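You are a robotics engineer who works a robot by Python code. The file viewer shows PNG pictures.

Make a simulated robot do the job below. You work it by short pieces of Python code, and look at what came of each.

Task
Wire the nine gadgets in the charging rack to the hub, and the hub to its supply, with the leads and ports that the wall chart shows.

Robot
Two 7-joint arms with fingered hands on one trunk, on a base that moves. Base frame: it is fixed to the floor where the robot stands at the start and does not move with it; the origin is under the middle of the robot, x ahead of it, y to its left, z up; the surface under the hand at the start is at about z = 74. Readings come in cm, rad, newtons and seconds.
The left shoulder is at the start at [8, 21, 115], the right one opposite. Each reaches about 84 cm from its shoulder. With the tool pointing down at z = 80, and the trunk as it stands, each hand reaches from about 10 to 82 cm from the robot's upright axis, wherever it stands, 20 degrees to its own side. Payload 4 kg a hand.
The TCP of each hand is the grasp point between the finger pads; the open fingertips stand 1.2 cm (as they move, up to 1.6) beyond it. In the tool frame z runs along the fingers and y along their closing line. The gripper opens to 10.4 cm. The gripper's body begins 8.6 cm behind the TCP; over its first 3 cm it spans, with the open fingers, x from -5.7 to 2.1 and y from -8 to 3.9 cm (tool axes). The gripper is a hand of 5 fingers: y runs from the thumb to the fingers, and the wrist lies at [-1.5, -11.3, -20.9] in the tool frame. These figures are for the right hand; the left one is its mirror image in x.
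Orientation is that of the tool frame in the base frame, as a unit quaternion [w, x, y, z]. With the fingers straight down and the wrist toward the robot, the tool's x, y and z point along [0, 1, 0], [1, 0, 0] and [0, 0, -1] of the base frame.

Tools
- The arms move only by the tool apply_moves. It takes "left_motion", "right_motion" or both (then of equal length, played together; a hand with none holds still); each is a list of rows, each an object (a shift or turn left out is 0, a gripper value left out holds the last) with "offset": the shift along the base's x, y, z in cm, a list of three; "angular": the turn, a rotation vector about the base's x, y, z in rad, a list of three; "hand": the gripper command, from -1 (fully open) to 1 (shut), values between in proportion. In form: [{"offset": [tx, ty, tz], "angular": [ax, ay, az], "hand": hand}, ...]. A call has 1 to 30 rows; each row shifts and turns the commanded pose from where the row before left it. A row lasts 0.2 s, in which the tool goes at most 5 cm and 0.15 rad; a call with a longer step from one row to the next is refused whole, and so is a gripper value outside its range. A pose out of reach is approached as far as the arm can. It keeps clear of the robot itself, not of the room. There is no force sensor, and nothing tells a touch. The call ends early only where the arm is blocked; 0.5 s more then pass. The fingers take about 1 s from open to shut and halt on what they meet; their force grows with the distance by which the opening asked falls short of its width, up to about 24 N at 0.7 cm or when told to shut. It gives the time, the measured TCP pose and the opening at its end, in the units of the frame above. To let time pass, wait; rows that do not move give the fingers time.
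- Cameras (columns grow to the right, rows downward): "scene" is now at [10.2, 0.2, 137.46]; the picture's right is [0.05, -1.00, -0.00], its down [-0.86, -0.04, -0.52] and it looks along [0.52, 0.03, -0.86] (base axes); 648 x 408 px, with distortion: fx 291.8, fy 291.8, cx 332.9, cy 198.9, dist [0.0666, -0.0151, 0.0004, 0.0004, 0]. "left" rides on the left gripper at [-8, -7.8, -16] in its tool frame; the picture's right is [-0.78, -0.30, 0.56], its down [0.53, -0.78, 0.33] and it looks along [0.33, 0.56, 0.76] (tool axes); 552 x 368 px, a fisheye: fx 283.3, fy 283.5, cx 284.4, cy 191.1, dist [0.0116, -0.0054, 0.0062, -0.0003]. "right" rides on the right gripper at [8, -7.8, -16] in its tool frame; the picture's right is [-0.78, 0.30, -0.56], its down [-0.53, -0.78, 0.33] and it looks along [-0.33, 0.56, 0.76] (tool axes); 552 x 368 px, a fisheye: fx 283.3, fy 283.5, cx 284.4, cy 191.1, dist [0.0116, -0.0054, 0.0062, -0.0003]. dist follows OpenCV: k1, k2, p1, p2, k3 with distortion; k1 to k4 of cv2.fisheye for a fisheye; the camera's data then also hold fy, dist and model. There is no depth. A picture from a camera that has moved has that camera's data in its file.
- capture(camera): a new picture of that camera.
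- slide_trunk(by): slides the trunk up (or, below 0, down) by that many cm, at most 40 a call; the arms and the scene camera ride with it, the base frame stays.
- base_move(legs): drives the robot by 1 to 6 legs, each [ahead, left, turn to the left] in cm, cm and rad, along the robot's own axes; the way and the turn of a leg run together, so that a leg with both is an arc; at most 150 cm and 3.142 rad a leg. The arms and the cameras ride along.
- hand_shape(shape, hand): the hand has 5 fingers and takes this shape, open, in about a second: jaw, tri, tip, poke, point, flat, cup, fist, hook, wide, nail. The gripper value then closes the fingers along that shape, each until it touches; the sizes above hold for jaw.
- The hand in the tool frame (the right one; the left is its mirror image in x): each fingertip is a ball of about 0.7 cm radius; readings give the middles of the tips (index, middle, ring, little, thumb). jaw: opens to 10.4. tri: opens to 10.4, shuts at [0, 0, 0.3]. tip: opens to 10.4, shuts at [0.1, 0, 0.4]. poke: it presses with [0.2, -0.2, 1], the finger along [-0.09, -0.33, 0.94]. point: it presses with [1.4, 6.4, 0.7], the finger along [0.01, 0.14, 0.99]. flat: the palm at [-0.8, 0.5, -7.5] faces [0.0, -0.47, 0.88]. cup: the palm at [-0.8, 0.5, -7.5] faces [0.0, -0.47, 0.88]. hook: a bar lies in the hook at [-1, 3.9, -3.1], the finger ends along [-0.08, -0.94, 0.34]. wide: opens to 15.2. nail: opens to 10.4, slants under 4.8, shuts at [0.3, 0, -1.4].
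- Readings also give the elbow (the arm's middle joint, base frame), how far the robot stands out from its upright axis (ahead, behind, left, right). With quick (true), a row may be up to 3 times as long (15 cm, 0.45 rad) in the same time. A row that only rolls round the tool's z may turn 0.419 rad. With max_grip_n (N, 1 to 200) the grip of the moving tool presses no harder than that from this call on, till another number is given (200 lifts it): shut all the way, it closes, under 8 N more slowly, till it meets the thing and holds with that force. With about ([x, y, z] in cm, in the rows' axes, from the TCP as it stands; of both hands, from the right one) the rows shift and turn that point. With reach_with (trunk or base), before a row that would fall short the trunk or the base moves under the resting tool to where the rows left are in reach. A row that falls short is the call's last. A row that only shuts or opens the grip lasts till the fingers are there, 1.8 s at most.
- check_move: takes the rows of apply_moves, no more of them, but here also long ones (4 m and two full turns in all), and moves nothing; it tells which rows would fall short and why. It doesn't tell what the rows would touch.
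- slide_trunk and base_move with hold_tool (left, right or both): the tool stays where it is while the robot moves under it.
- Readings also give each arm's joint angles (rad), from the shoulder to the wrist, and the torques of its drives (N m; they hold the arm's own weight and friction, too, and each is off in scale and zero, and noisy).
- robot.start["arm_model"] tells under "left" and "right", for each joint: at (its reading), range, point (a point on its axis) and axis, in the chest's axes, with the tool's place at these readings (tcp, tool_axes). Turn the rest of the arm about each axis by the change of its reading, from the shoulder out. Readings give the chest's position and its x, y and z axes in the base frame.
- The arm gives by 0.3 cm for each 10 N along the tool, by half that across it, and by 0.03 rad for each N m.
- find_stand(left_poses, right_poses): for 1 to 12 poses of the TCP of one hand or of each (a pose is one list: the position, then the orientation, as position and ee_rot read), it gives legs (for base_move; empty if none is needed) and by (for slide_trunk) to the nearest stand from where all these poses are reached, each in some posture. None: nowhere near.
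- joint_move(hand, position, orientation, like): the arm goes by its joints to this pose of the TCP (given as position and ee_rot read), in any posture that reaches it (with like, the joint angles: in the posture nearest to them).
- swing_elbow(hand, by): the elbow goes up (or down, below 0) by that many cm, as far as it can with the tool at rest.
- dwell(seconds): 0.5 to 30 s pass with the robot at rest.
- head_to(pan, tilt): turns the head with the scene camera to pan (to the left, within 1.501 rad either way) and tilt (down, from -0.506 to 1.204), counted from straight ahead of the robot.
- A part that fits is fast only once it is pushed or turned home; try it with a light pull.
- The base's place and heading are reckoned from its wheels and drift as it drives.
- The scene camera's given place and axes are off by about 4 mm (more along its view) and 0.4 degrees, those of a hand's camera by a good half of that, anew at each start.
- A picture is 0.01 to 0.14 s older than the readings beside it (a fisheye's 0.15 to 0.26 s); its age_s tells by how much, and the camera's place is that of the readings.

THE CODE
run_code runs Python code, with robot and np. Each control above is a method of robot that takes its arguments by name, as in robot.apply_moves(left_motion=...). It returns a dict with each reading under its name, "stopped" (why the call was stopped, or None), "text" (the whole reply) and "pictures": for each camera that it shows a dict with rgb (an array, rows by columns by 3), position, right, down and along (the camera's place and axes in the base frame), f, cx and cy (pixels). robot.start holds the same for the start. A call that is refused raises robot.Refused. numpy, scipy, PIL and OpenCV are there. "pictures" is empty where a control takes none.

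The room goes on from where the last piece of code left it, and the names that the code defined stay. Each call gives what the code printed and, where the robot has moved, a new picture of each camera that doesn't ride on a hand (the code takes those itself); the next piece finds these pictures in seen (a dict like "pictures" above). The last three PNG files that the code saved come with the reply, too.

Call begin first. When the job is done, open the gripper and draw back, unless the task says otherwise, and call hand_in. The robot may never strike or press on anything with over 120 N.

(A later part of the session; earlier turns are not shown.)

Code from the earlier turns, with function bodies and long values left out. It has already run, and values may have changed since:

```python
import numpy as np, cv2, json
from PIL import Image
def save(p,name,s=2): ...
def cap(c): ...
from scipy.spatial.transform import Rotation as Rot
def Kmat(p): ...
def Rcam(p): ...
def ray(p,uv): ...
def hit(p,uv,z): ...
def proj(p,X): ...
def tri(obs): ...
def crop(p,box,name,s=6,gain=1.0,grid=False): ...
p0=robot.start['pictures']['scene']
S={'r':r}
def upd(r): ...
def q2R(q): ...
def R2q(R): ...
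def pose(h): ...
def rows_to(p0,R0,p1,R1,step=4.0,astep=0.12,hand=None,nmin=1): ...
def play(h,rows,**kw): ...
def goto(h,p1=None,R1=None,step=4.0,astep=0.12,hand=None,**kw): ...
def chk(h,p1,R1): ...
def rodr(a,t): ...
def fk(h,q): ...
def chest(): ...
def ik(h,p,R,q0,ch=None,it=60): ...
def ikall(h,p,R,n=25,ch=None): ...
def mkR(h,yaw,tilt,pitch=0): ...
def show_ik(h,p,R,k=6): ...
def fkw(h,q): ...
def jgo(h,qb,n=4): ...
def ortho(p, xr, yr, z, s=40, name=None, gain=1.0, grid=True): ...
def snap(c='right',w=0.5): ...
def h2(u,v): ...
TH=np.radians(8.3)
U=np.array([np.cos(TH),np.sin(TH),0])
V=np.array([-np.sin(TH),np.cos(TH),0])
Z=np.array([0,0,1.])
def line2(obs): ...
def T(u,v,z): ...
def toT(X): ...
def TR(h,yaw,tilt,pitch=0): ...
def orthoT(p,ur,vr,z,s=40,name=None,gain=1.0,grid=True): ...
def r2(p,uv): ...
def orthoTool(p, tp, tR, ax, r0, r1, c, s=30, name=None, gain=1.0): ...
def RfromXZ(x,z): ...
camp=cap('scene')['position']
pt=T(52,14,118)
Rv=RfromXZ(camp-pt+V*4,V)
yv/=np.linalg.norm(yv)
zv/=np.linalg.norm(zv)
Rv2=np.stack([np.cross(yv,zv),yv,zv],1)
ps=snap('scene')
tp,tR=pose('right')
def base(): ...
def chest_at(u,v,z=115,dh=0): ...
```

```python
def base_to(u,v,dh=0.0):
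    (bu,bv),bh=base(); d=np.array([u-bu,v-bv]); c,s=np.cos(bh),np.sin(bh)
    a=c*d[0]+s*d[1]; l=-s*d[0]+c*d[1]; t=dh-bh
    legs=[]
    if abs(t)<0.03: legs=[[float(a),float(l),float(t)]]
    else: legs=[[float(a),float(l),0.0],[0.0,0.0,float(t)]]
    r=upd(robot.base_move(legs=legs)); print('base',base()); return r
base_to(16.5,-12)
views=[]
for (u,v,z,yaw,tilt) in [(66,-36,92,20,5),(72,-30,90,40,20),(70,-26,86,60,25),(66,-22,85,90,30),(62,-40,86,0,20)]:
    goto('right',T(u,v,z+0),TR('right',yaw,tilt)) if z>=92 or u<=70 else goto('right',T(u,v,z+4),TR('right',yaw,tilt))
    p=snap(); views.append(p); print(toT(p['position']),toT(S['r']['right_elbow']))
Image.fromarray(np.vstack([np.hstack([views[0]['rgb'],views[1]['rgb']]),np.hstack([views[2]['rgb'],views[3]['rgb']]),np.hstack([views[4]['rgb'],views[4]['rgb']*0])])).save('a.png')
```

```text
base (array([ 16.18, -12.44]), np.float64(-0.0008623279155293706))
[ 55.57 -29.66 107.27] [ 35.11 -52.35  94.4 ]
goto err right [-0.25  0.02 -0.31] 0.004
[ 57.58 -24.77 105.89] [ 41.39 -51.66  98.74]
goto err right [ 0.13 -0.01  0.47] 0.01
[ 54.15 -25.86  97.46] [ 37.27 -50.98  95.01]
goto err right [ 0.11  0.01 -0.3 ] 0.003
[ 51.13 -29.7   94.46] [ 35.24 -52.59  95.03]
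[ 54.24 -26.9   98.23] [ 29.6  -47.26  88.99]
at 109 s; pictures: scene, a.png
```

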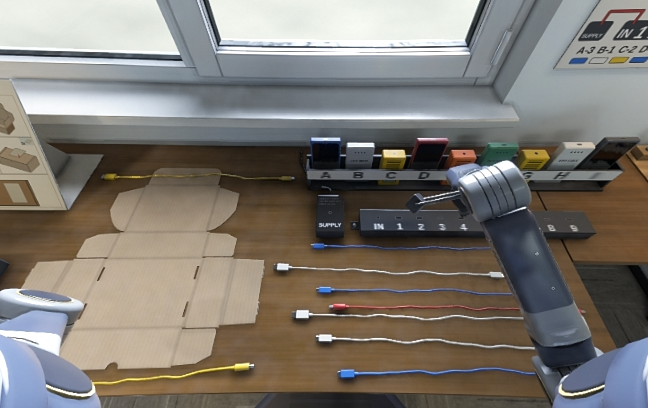

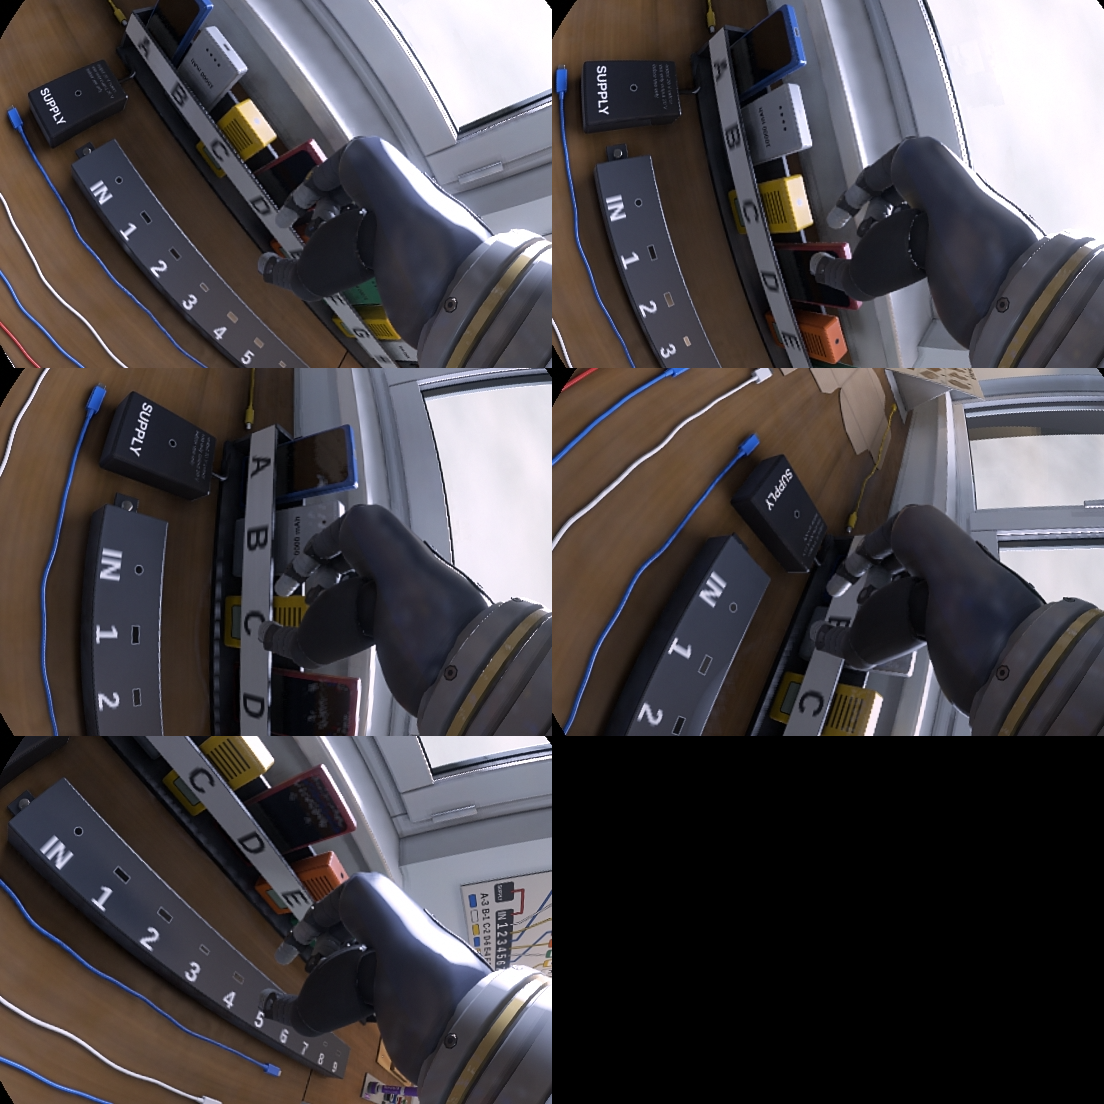

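```python
goto('right',T(66,-48,86),TR('right',-15,35))
for (u,v,z,yaw,tilt) in [(67,-48,81,-15,42),(67,-43,81,-15,42),(65,-38,81,0,42)]:
    goto('right',T(u,v,z),TR('right',yaw,tilt))
    p=snap(); views.append(p); print(toT(p['position']),toT(S['r']['right_elbow']))
save(views[5],'b.png',2)
ims=[orthoT(p,(64,71.5),(-42,-20),76.1,25,gain=1.5) for p in views]
Image.fromarray(np.vstack([np.hstack(ims[i:i+2]) for i in range(0,8,2)])).save('a.png')
```

```text
goto err right [-0.11 -0.3  -0.01] 0.012
goto err right [-0.27  0.21 -0.05] 0.005
[ 63.64 -29.59  87.41] [ 34.03 -48.19  90.8 ]
[ 63.83 -24.86  87.38] [ 36.81 -46.43  91.08]
[ 57.21 -21.35  87.89] [ 33.88 -46.63  89.86]
at 114 s; pictures: scene, b.png, a.png
```

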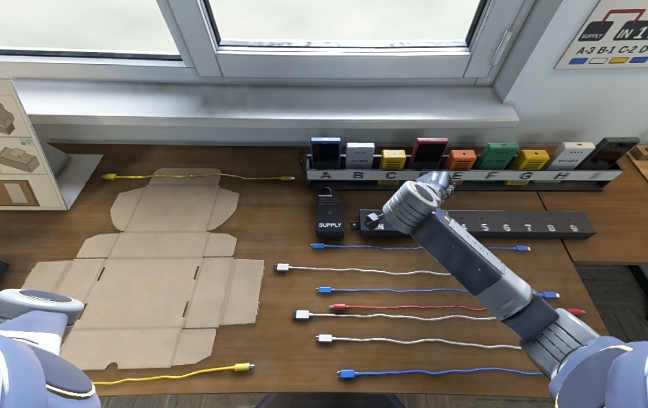

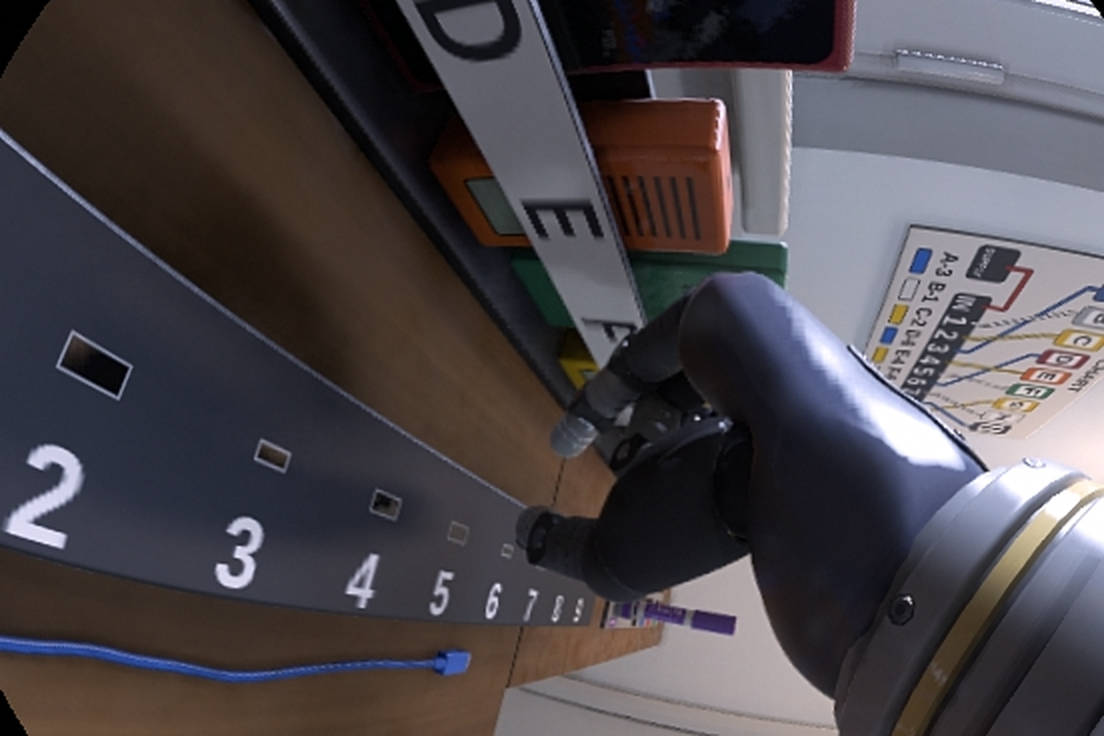

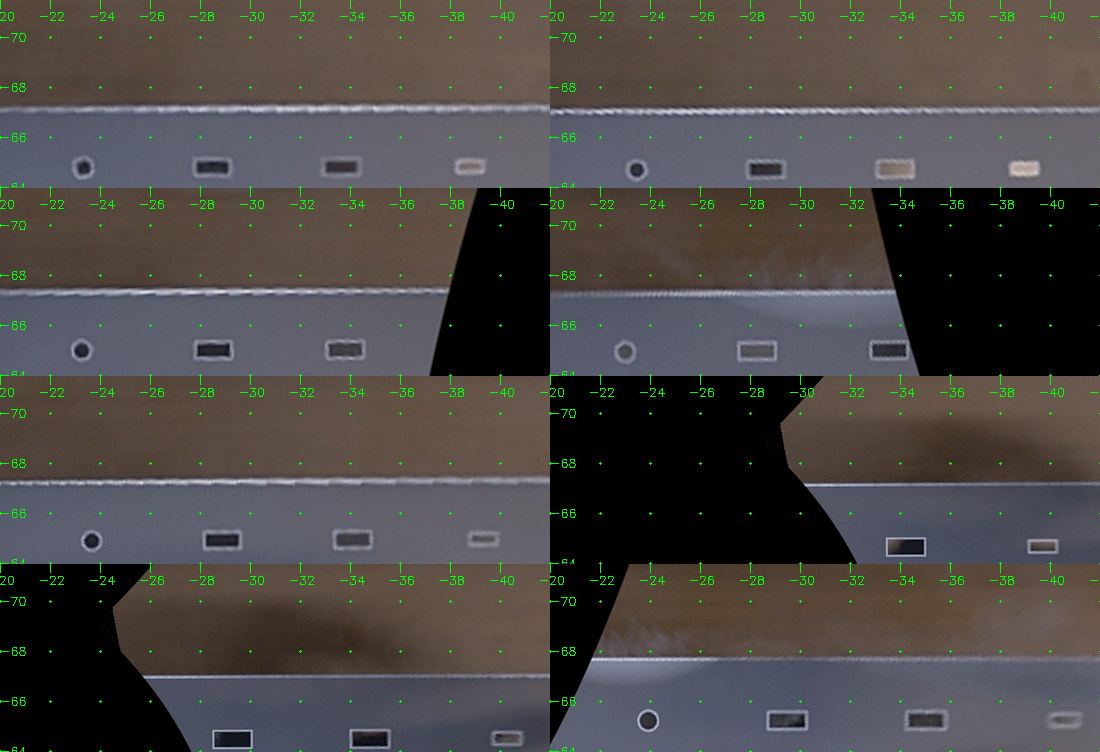

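```python
from scipy.optimize import least_squares, minimize
from scipy.ndimage import map_coordinates, gaussian_filter
def fromT(X):
    X=np.array(X,float); return X[...,0:1]*U+X[...,1:2]*V+X[...,2:3]*Z
def gray(p):
    if 'g' not in p: p['g']=p['rgb'].astype(np.float32).mean(2)
    return p['g']
def samp(p,XT):
    uv=proj(p,fromT(XT).reshape(-1,3)); g=gray(p)
    v=map_coordinates(g,[uv[:,1],uv[:,0]],order=1,cval=np.nan)
    return v.reshape(np.array(XT).shape[:-1])
def rimpts(kind,g=0.0):
    if kind=='O':
        t=np.linspace(0,2*np.pi,40,endpoint=False); r=0.37+g; return np.c_[r*np.cos(t),r*np.sin(t),0*t]
    a,b={'A':(0.335,0.73),'C':(0.235,0.53)}[kind]; a+=g;b+=g
    t=np.linspace(-1,1,12); o=np.ones(12)
    return np.c_[np.r_[a*o,-a*o,a*t,a*t],np.r_[b*t,b*t,b*o,-b*o],np.zeros(48)]
def findport(p,c,kind,rad=1.3,ang=0):
    c=np.array(c,float); Rz=rodr(Z,ang)
    P0,P1,P2=[rimpts(kind,g)@Rz.T for g in (0,0.17,-0.15)]
    for R_,st in [(rad,0.08),(0.1,0.01)]:
        d=np.arange(-R_,R_+1e-6,st); D=np.stack(np.meshgrid(d,d,[0.]),-1).reshape(-1,1,3)+c
        a=samp(p,D+P0); b=samp(p,D+P1); e=samp(p,D+P2)
        sc=np.nan_to_num((a-0.5*b-0.5*e).mean(1),nan=-99); k=sc.argmax(); c=D[k,0]
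    return c,float(sc[k])
kinds=['O','A','A','C','A','A','C','A','C','A']
obs=[]
for i,p in enumerate(views):
    for k in range(5):
        c0=(64.8,-23.2-5.1*k,76.5); uv=proj(p,T(*c0))[0]
        if not(15<uv[0]<270 and 10<uv[1]<358): continue
        c,sc=findport(p,c0,kinds[k],0.9)
        print(i,k,c,round(sc,1))
        if sc>8: obs.append((i,k,proj(p,T(*c))[0]))
```

```text
0 0 [ 64.69 -23.41  76.5 ] 44.3
0 1 [ 64.71 -28.49  76.5 ] 35.7
0 2 [ 64.72 -33.59  76.5 ] 28.3
0 3 [ 64.74 -38.68  76.5 ] 29.5
0 4 [ 64.76 -43.77  76.5 ] 11.5
1 0 [ 64.62 -23.47  76.5 ] 52.3
1 1 [ 64.64 -28.56  76.5 ] 39.8
1 2 [ 64.66 -33.66  76.5 ] 25.4
1 3 [ 64.68 -38.77  76.5 ] 26.3
2 0 [ 64.82 -23.3   76.5 ] 59.6
2 1 [ 64.83 -28.46  76.5 ] 55.7
2 2 [ 64.84 -33.64  76.5 ] 49.8
3 0 [ 64.66 -23.14  76.5 ] 42.8
3 1 [ 64.69 -28.3   76.5 ] 47.1
3 2 [ 64.72 -33.15  76.5 ] 21.6
4 0 [ 64.73 -23.71  76.5 ] 68.1
4 1 [ 64.76 -28.84  76.5 ] 56.4
4 2 [ 64.78 -33.96  76.5 ] 44.4
4 3 [ 64.81 -39.1   76.5 ] 31.3
4 4 [ 64.84 -44.23  76.5 ] 14.9
5 2 [ 64.64 -34.06  76.5 ] 99.9
5 3 [ 64.66 -39.33  76.5 ] 69.5
5 4 [ 64.68 -44.6   76.5 ] 38.2
6 1 [ 64.48 -29.13  76.5 ] 101.7
6 2 [ 64.49 -34.14  76.5 ] 33.2
6 3 [ 64.52 -39.43  76.5 ] 19.6
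6 4 [ 64.53 -44.6   76.5 ] 6.9
7 0 [ 64.97 -23.82  76.5 ] 93.1
7 1 [ 64.98 -29.19  76.5 ] 71.6
7 2 [ 64.99 -34.18  76.5 ] 20.7
7 3 [ 64.99 -39.5   76.5 ] 12.5
7 4 [ 64.99 -44.6   76.5 ] 4.6
at 114 s; pictures: none, as the robot has not moved
```

```python
obs=[]
for i,p in enumerate(views):
    for k in range(5):
        c0=(64.75,-23.5-5.17*k-(0.4 if i>4 else 0),76.5); uv=proj(p,T(*c0))[0]
        if not(15<uv[0]<270 and 10<uv[1]<358): continue
        c,sc=findport(p,c0,kinds[k],1.0)
        if sc>20: obs.append((i,k,proj(p,T(*c))[0]))
def corr(p,x):
    q=dict(p); Rc=Rcam(p); q['position']=p['position']+Rc@x[:3]; Rn=Rc@Rot.from_rotvec(x[3:6]).as_matrix()
    q['right'],q['down'],q['along']=Rn.T; return q
def res(x,show=False):
    o=[]
    for i,k,uv in obs:
        P=np.array([x[6]+k*x[10],x[7]-k*x[9],x[8]])
        e=proj(corr(views[i],x),T(*P))[0]-uv; o+=list(e)
        if show: print(i,k,e)
    return np.r_[o,x[:3]/0.25*0.7,x[3:6]/0.005*0.7]
x0=np.r_[np.zeros(6),64.7,-23.4,76.5,5.1,0]
s=least_squares(res,x0,loss='soft_l1'); print(np.round(s.x,4).tolist()); res(s.x,True);
```

```text
[-0.1233, 0.1624, -0.3019, 0.0027, 0.0006, -0.0031, 64.1376, -23.5978, 77.1744, 4.9924, 0.0511]
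0 0 [0.   0.83]
0 1 [0.17 0.85]
0 2 [0.26 0.61]
0 3 [0.3  0.46]
1 0 [-0.16 -0.03]
1 1 [-0.04  0.02]
1 2 [ 0.03 -0.06]
1 3 [ 0.04 -0.23]
2 0 [-1.03  0.19]
2 1 [-0.81  0.14]
2 2 [-0.59 -0.24]
3 0 [ 1.09 -0.  ]
3 1 [ 1.17 -0.06]
4 0 [-0.03 -0.86]
4 1 [-0.05 -0.8 ]
4 2 [ 0.07 -0.73]
4 3 [-0.05 -0.73]
5 2 [-0.17  1.71]
5 3 [0.58 1.25]
5 4 [0.73 0.81]
6 1 [-0.84 -1.53]
6 2 [-0.29 -1.22]
6 3 [ 0.1  -1.19]
7 0 [0.43 2.17]
7 1 [0.06 0.61]
7 2 [-0.23 -0.34]
7 3 [-0.49 -0.98]
at 114 s; pictures: none, as the robot has not moved
```

```python
CAL={'right':s.x[:6].copy(),'left':np.zeros(6),'scene':np.zeros(6)}
HUB=dict(u=s.x[6],v=s.x[7],z=s.x[8],du=0.051)
def port(k): return np.array([HUB['u']+k*HUB['du'],HUB['v']-5.0*k,HUB['z']])
def snap(c='right',w=0.5):
    if w: upd(robot.dwell(seconds=w))
    p0=cap(c); p=corr(p0,CAL[c]); p['raw']=p0; p['tool']=pose(c) if c!='scene' else None; return p
goto('right',T(60,-42,92),TR('right',20,10))
goto('right',T(55,-55,104),TR('right',30,-10,-20))
upd(robot.apply_moves(left_motion=[{'hand':0.58}]))
print(chk('left',T(62,0,98),TR('left',-10,-10))['text'])
goto('left',T(62,0,98),TR('left',-10,-10))
print(S['r']['left_joint angles'],toT(S['r']['left_elbow']))
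lv=[]
for (u,v,z,yaw,tilt) in [(66,-12,93,-10,0),(66,-18,87,-30,25),(68,-22,85,-70,35),(64,-14,83,-10,35)]:
    goto('left',T(u,v,z),TR('left',yaw,tilt))
    p=snap('left'); lv.append(p); print(toT(p['position']),toT(S['r']['left_elbow']))
Image.fromarray(np.vstack([np.hstack([lv[0]['rgb'],lv[1]['rgb']]),np.hstack([lv[2]['rgb'],lv[3]['rgb']])])).save('a.png')
```

```text
goto err right [ 0.32  0.05 -0.15] 0.007
every row is in reach
left fingertips at the last pose, as now bent (base frame): [[63.0, 8.9, 97.7], [61.0, 10.7, 102.6], [60.6, 12.4, 103.1], [60.6, 13.6, 103.5], [59.5, 9.0, 97.8]]
[0.721, 0.979, -0.963, 2.056, 0.834, -1.73, 0.709] [41.53 26.22 97.46]
[ 57.2  -18.51 109.05] [ 48.77  17.75 100.33]
[ 52.39 -26.04  98.19] [ 51.62  11.15 102.38]
[ 50.65 -19.85  93.44] [ 51.68  14.99 104.18]
[ 53.66 -28.09  91.38] [49.87  7.46 99.39]
at 133 s; pictures: scene, a.png
```

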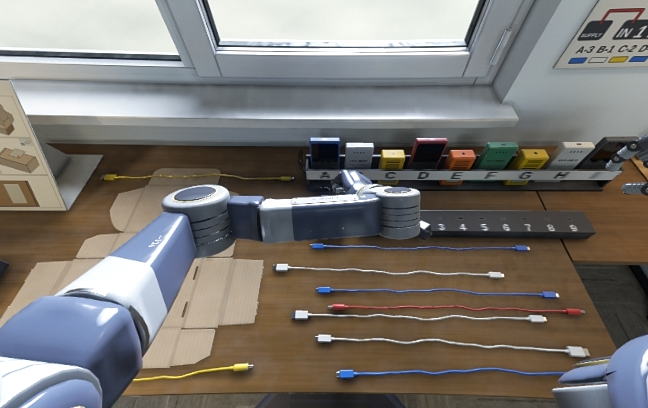

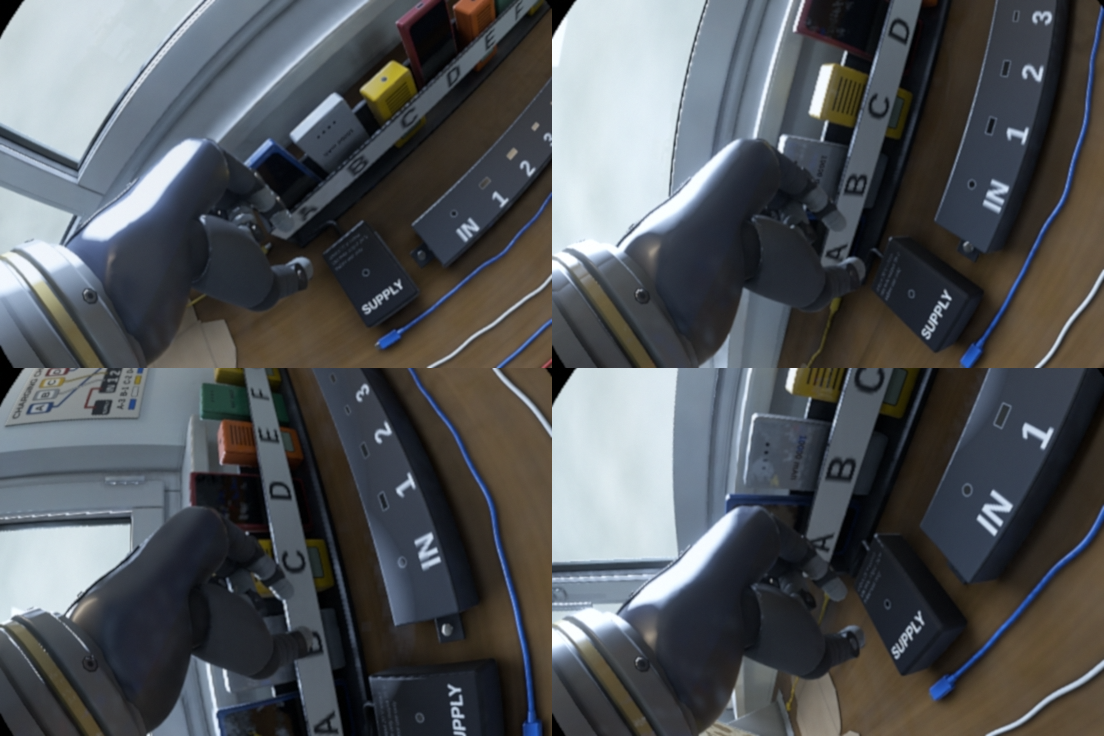

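```python
lobs=[]
for i,p in enumerate(lv):
    for k in range(4):
        uv=proj(p,T(*port(k)))[0]
        if not(290<uv[0]<540 and 10<uv[1]<358): continue
        c,sc=findport(p,port(k),kinds[k],0.9)
        print(i,k,c-port(k),round(sc,1))
        if sc>10: lobs.append((i,k,proj(p,T(*c))[0]))
def resl(x):
    return np.r_[np.concatenate([proj(corr(lv[i]['raw'],x),T(*port(k)))[0]-uv for i,k,uv in lobs]),x[:3]/0.25*0.7,x[3:6]/0.005*0.7]
sl=least_squares(resl,np.zeros(6),loss='soft_l1'); print(np.round(sl.x,4).tolist(),resl(sl.x)[:-6].reshape(-1,2).T)
CAL['left']=sl.x
goto('left',T(62,-6,92),TR('left',0,0))
goto('left',T(76,2,88),TR('left',0,-38))
pa=snap('left'); print(S['r']['left_joint angles'],toT(S['r']['left_elbow']))
goto('left',T(81,0,80),TR('left',0,-38))
pb=snap('left'); save(pb,'a.png',2)
Image.fromarray(np.hstack([orthoT(p,(77,89),(-12,2),74.6,40,gain=1.7) for p in (pa,pb)])).save('b.png')
```

```text
0 0 [ 0.24 -0.3   0.  ] 16.0
0 1 [ 0.19 -0.37  0.  ] 9.1
0 2 [-0.44 -0.45  0.  ] 8.0
0 3 [ 0.1  -0.52  0.  ] 10.1
1 0 [ 0.18 -0.13  0.  ] 28.0
1 1 [ 0.14 -0.21  0.  ] 29.1
1 2 [ 0.09 -0.29  0.  ] 26.2
1 3 [ 0.05 -0.36  0.  ] 21.4
2 0 [-0.15 -0.05  0.  ] 20.1
2 1 [-0.19 -0.1   0.  ] 21.9
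2 2 [-0.23 -0.17  0.  ] 12.3
2 3 [-0.29 -0.21  0.  ] 11.0
3 0 [ 0.3 -0.2  0. ] 35.3
3 1 [ 0.25 -0.33  0.  ] 40.0
[0.1615, 0.2104, 0.0818, -0.0014, -0.0059, 0.0004] [[ 0.44 -0.42  1.57  0.99  0.31 -0.18 -1.1  -1.22 -1.11 -1.16  1.33  0.24]
 [ 1.15  0.66 -0.78 -0.56 -0.26 -0.05 -1.97 -1.11 -0.09  0.62  0.96  1.62]]
[0.752, 0.745, -0.904, 1.447, 1.0, -1.103, 0.414] [37.22 23.26 92.41]
at 138 s; pictures: scene, a.png, b.png
```

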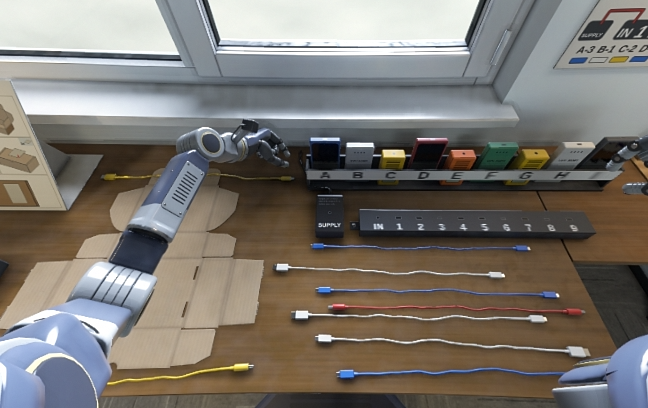

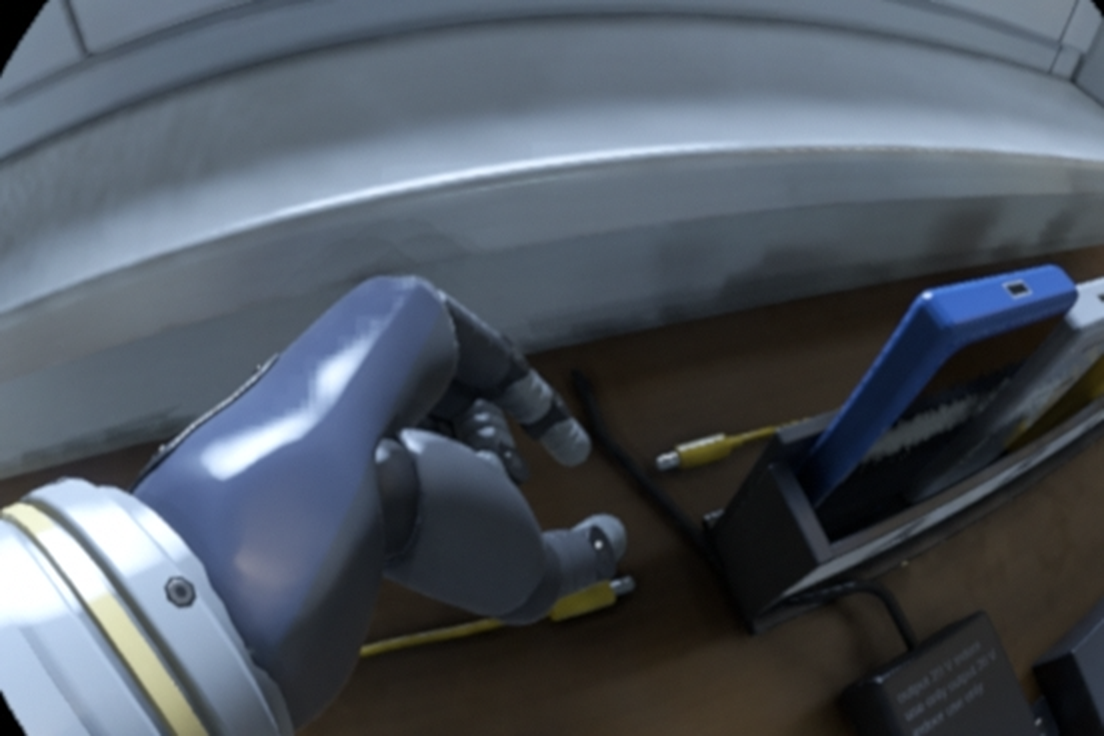

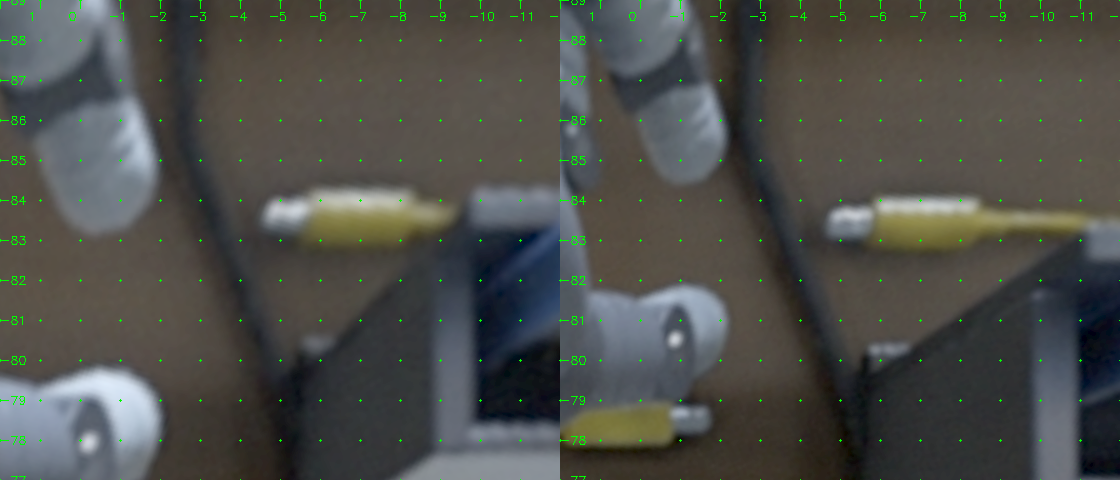

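```python
cv_=[corr(v,CAL['right']) for v in views]; cl_=[corr(v['raw'],CAL['left']) for v in lv]
vs=cv_[:4]+[cl_[0],cl_[1],cl_[3]]
for z in (74.4,):
    Image.fromarray(np.vstack([np.hstack([orthoT(p,(57,62),(-15,-7),z,35,gain=1.3) for p in vs[i:i+4]]+[np.zeros((175,280,3),np.uint8)]*(i//4)) for i in (0,4)])).save('a.png')
def bluecen(p,z):
    a=orthoT(p,(57,62),(-13.2,-7),z,35,grid=False).astype(float)
    m=((a[...,2]-a[...,0])>50).astype(np.uint8); m=cv2.morphologyEx(m,cv2.MORPH_OPEN,np.ones((27,27),np.uint8))
    yy,xx=np.nonzero(m); return np.array([62-yy.mean()/35,-7-xx.mean()/35,z])
o=[(p,proj(p,T(*bluecen(p,74.4)))[0]) for p in vs]
X,e=tri(o); print(toT(X),e)
```

```text
[57.72 -9.1  74.44] [[-0.1, -0.2], [0.4, -0.9], [0.2, -0.3], [1.5, 0.2], [0.5, 0.5], [1.4, -0.7], [1.0, -0.5]]
at 138 s; pictures: a.png
```

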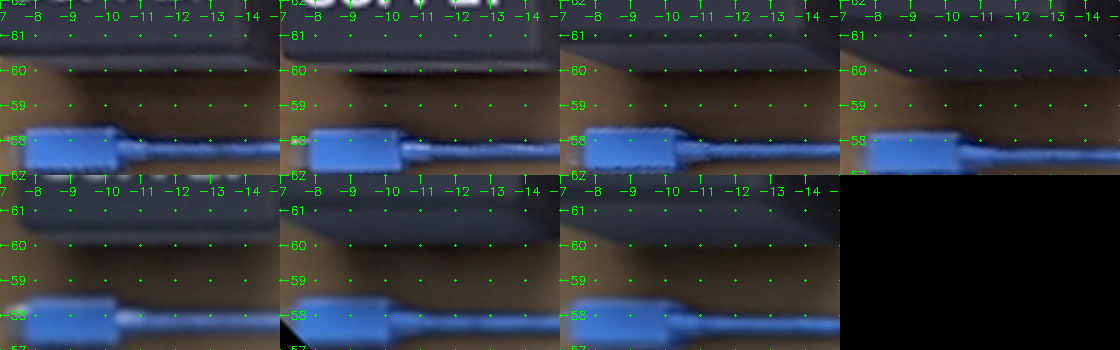

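```python
Rp=TR('left',0,-38)
goto('left',T(81.5,-1,77.5),Rp,step=2)
goto('left',T(83.4,-3,77.3),Rp,step=1.5)
goto('left',T(83.5,-6.7,77.0),Rp,step=1.5)
pb=snap('left'); print(toT(pose('left')[0]),S['r']['left_fingertips'])
def tips(h):
    p,R=pose(h); f=np.array(S['r'][h+'_fingertips']); return toT(f[[0,4]]@R.T+p)
print(tips('left'))
crop(pb,(200,130,420,330),'a.png',4,gain=1.5)
orthoT(pb,(77,89),(-12,2),74.6,40,'b.png',gain=1.7);
```

```text
[83.66 -6.75 76.85] [[0.0, 1.81, 0.4], [0.87, -0.32, -4.68], [2.57, -0.74, -5.54], [3.75, -0.8, -6.08], [0.01, -1.93, 0.3]]
[[85.47 -7.   76.54]
 [81.73 -6.92 76.61]]
at 141 s; pictures: scene, a.png, b.png
```

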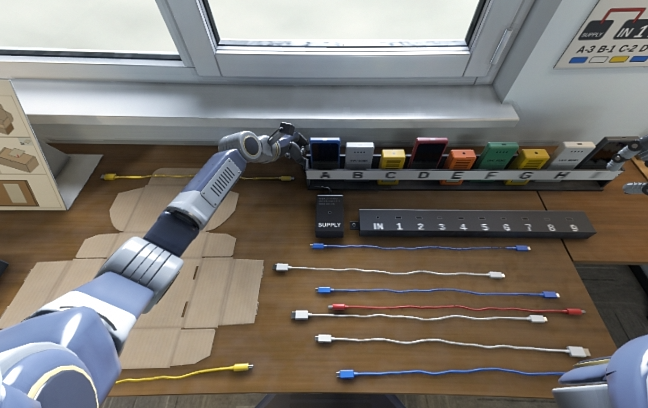

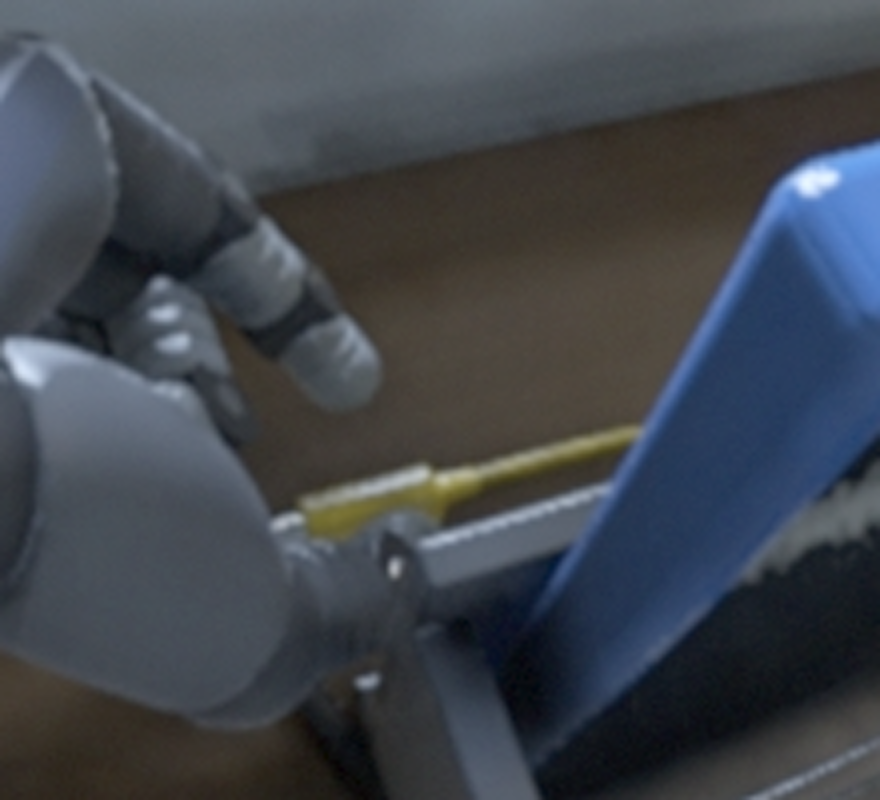

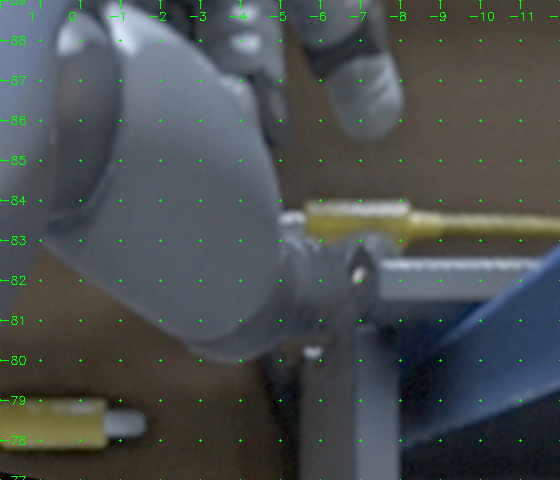

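```python
def rel(h,d,n=1,hand=None,w=None,**kw):
    rows=[]
    for i in range(n):
        row={'offset':(T(*d)/n).tolist()}
        if w is not None: row['angular']=(T(*w)/n).tolist()
        if hand is not None: row['hand']=hand
        rows.append(row)
    return play(h,rows,**kw)
def grip(h,g,**kw):
    r=upd(robot.apply_moves(**{h+'_motion':[{'hand':g}]},**kw)); return r[h+'_opening']
rel('left',(-0.1,0,-1.9),3)
print(toT(pose('left')[0]),tips('left'))
print(grip('left',1.0,max_grip_n=12)); print(tips('left'))
pb=snap('left'); a=crop(pb,(220,150,400,330),None,3,gain=1.5)
rel('left',(0,0,1.5),3)
pb=snap('left'); b=crop(pb,(220,150,400,330),None,3,gain=1.5); print(S['r']['left_opening'],tips('left'))
Image.fromarray(np.hstack([a,b])).save('a.png')
```

```text
[83.39 -6.55 75.22] [[85.2  -6.8  74.91]
 [81.57 -6.77 75.08]]
0.59
[[84.36 -7.01 74.88]
 [82.08 -6.96 75.07]]
0.0 [[83.96 -7.22 76.6 ]
 [83.16 -6.67 76.3 ]]
at 145 s; pictures: scene, a.png
```

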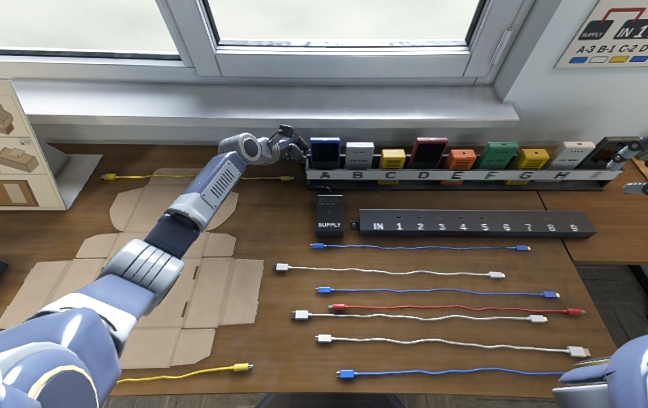

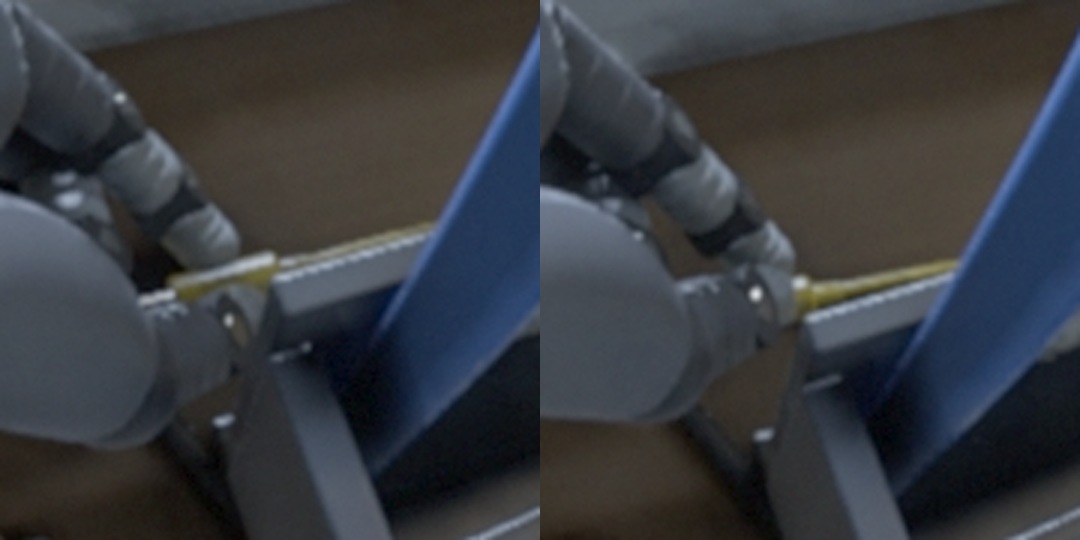

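```python
print(grip('left',0.56,max_grip_n=200))
pb=snap('left'); orthoT(pb,(77,89),(-12,2),74.6,40,'b.png',gain=1.7);
print(tips('left'))
```

```text
2.17
[[85.43 -6.81 76.15]
 [81.75 -6.68 76.3 ]]
at 147 s; pictures: scene, b.png
```

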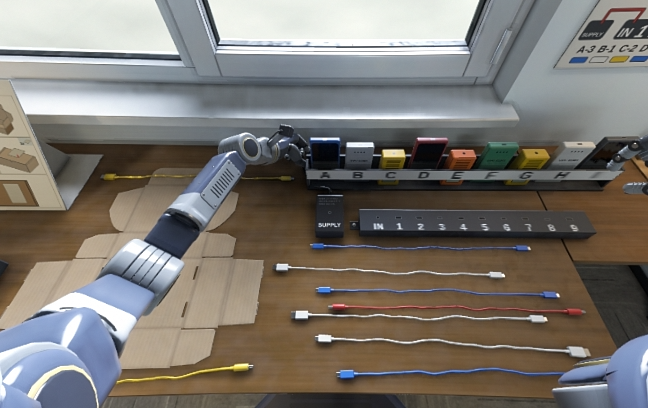

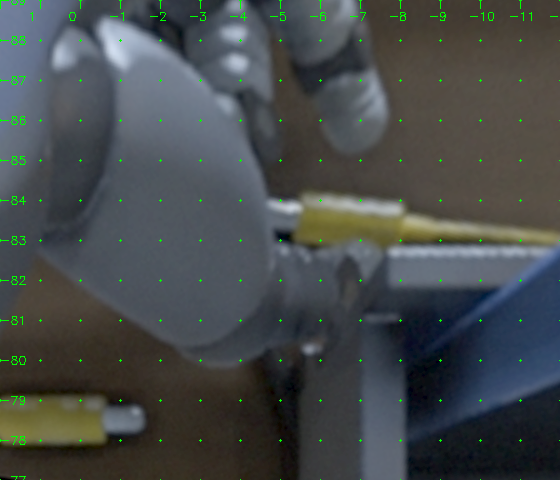

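```python
rel('left',(0,0,-0.8),2)
for i in range(7):
    r=rel('left',(0,0,-0.2),1); p,R=pose('left')
    print(i,toT(p),tips('left')[:,2],np.array(r['left_joint torques']),np.degrees(Rot.from_matrix(R@Rp.T).as_rotvec()),r['time_s'])
    if toT(p)[2]<74.6: break
```

```text
0 [83.64 -6.59 75.47] [75.13 75.22] [-1.08 11.79  2.45  5.21  0.6   0.33 -0.06] [-0.24  0.09 -0.02] 148.5
1 [83.52 -6.73 75.52] [75.18 75.28] [-0.61 11.76  2.05  4.94  0.72  0.2  -0.13] [-0.24  0.09 -0.02] 149.0
2 [83.61 -6.65 75.21] [74.87 74.97] [-1.   10.8   1.88  5.22  0.6   0.19 -0.05] [-0.23  0.04 -0.17] 149.5
3 [83.56 -6.65 75.22] [74.89 75.03] [-0.71  9.69  0.97  3.83  0.3  -0.25 -0.08] [-0.32 -0.17 -0.01] 150.0
4 [83.56 -6.63 75.22] [74.9  75.03] [-0.96  9.34  0.43  3.84 -0.05 -0.28 -0.15] [-0.46 -0.39 -0.12] 150.7
5 [83.59 -6.66 75.22] [74.89 75.03] [-0.55  7.33 -0.76  0.97 -0.65 -0.68 -0.28] [-0.25 -0.09 -0.04] 151.4
6 [83.68 -6.56 75.18] [74.84 75.06] [-1.3   7.06 -0.76  0.79 -0.71 -0.91 -0.29] [-0.4  -0.2   0.16] 152.1
at 152 s; pictures: scene
```

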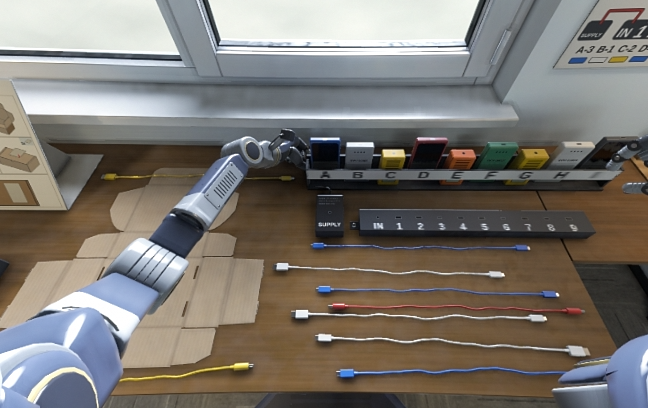

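```python
rel('left',(0,0,0.4),1,w=(0,-np.radians(4),0))
print(tips('left'),S['r']['left_joint torques'])
rel('left',(0,0,-0.2),1)
print(tips('left'),S['r']['left_joint torques'])
print(grip('left',1.0,max_grip_n=6)); print(tips('left'),S['r']['left_joint torques'])
pb=snap('left'); a=crop(pb,(220,150,400,330),None,3,gain=1.5); print(S['r']['left_opening'])
rel('left',(0,0.6,0.9),3)
pb=snap('left'); b=crop(pb,(220,150,400,330),None,3,gain=1.5); print(S['r']['left_opening'],tips('left'))
Image.fromarray(np.hstack([a,b])).save('a.png')
```

```text
[[84.92 -6.82 74.97]
 [82.09 -6.88 74.96]] [-0.15, 10.61, 1.24, 3.78, -0.18, 0.6, -0.17]
[[85.4  -6.59 75.04]
 [81.97 -6.75 75.  ]] [-0.65, 8.24, -0.36, 2.06, -0.35, -0.56, -0.34]
0.4
[[84.06 -6.91 74.8 ]
 [82.14 -7.15 74.82]] [-0.49, 8.46, 0.59, 1.9, -0.42, 0.28, -0.27]
0.42
0.43 [[84.22 -6.42 75.22]
 [82.15 -6.41 75.14]]
at 157 s; pictures: scene, a.png
```

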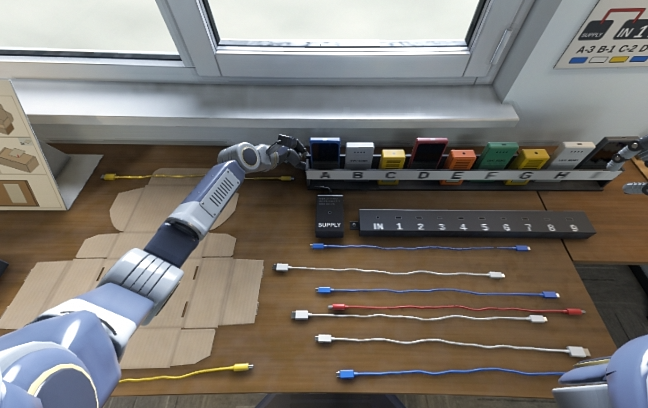

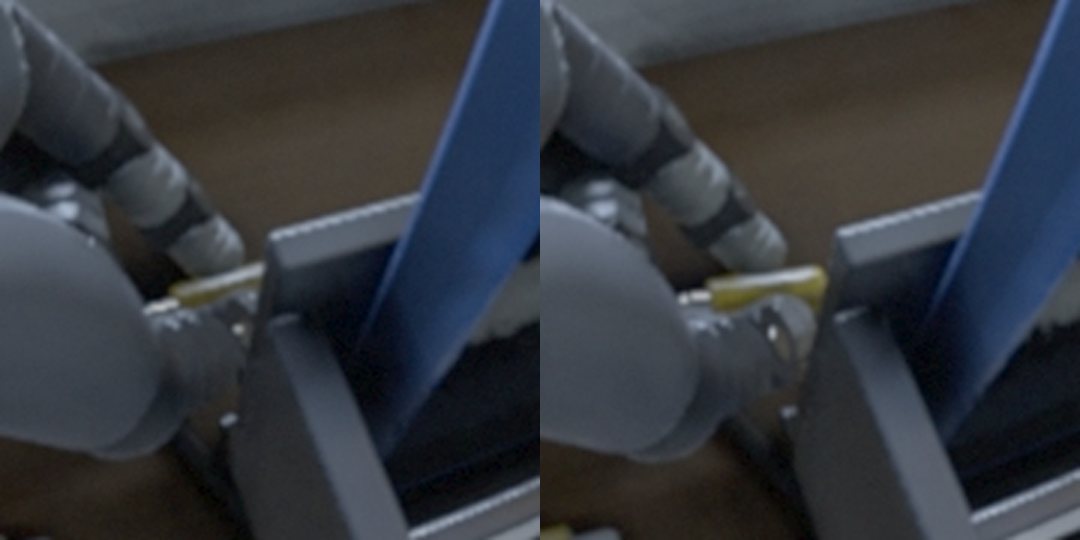

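```python
rel('left',(0,0.3,1.2),3)
print(S['r']['left_opening'])
rel('left',(-0.3,8,0.3),8)
pb=snap('left'); print(S['r']['left_opening'],tips('left')); save(pb,'a.png',2)
```

```text
0.66
0.66 [[83.86  1.82 76.78]
 [81.79  1.83 76.7 ]]
at 161 s; pictures: scene, a.png
```

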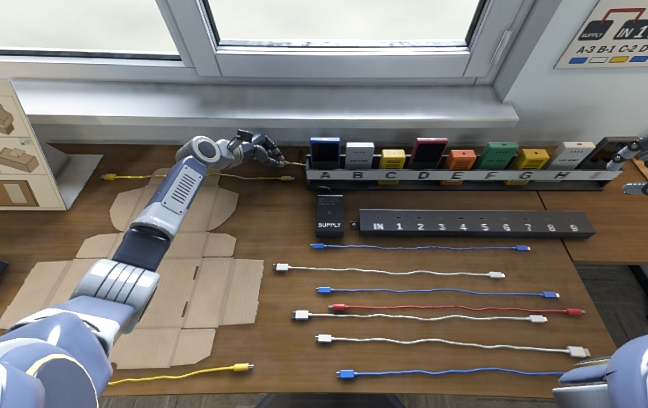

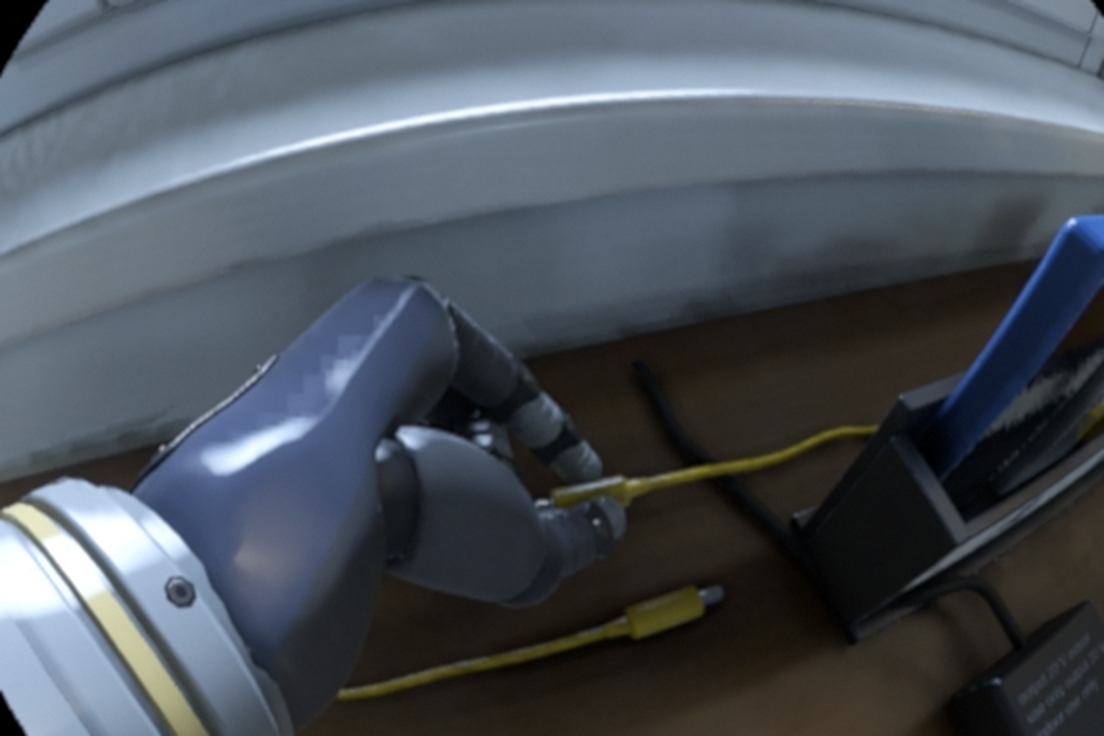

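```python
ps=cap('scene'); print(toT(hit(ps,[(68,208),(103,155),(105,177),(290,178),(250,366),(263,260),(220,168)],74.2)))
rel('left',(-4,8,1.5),6)
rel('left',(-8,10,7),8)
print(S['r']['left_opening'],tips('left'))
rel('left',(-10,6,10),8)
print(S['r']['left_opening'],tips('left'))
```

```text
[[69.77 54.75 74.2 ]
 [88.24 54.45 74.2 ]
 [79.97 50.32 74.2 ]
 [79.75 -0.17 74.2 ]
 [33.99  3.32 74.2 ]
 [55.05  3.98 74.2 ]
 [83.44 20.19 74.2 ]]
0.66 [[71.8  19.82 85.16]
 [69.73 19.84 85.08]]
0.67 [[62.   25.96 95.25]
 [59.93 25.99 95.17]]
at 168 s; pictures: scene
```

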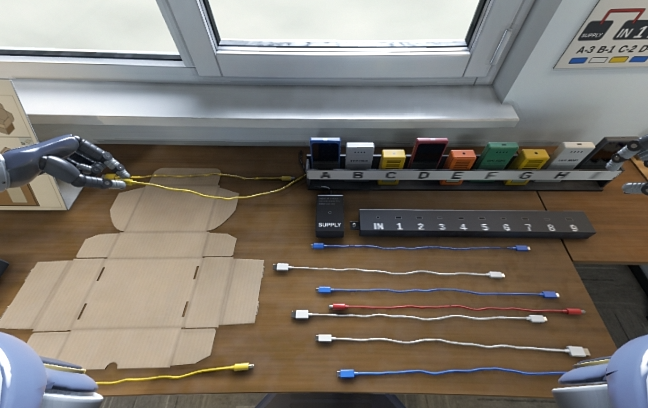

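```python
rel('left',(0,7,5),7)
print(S['r']['left_opening'],tips('left'))
ps=snap('scene'); crop(ps,(60,100,340,240),'a.png',4,gain=1.4);
```

```text
0.67 [[ 61.79  32.83 100.17]
 [ 59.72  32.85 100.09]]
at 171 s; pictures: scene, a.png
```

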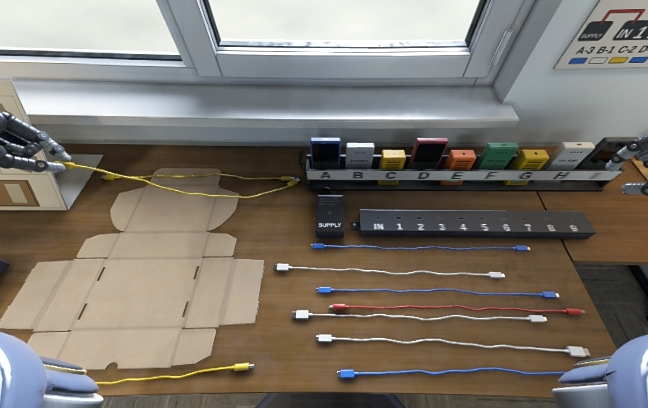

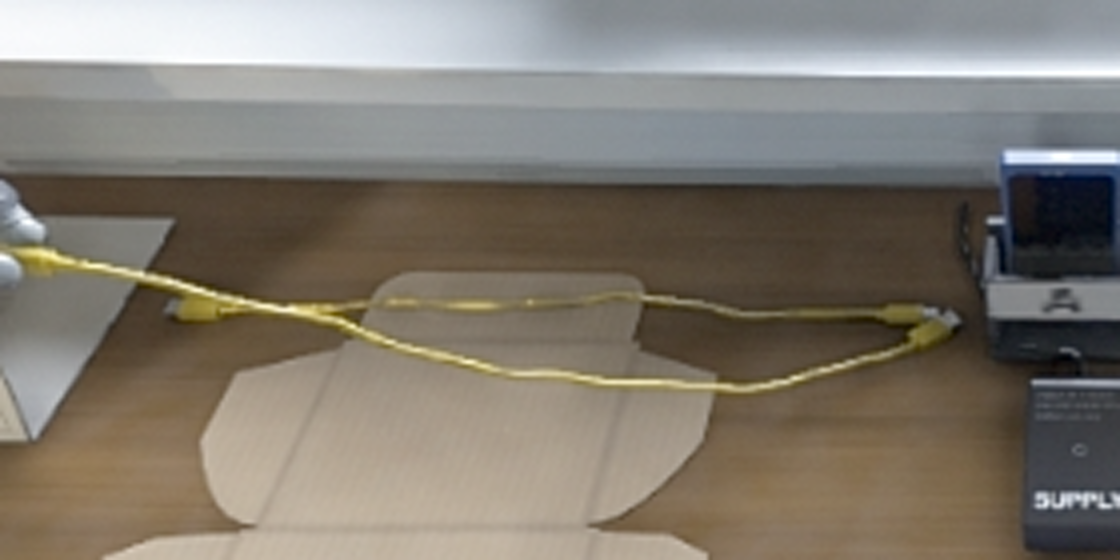

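```python
rel('left',(-10,-3,-6),8)
rel('left',(-8,2,-10),8)
print(tips('left'),toT(S['r']['left_elbow']))
ps=snap('scene'); crop(ps,(0,130,340,400),'a.png',3,gain=1.2);
```

```text
[[43.29 31.76 84.43]
 [42.27 31.87 84.27]] [20.16 20.48 87.81]
at 176 s; pictures: scene, a.png
```

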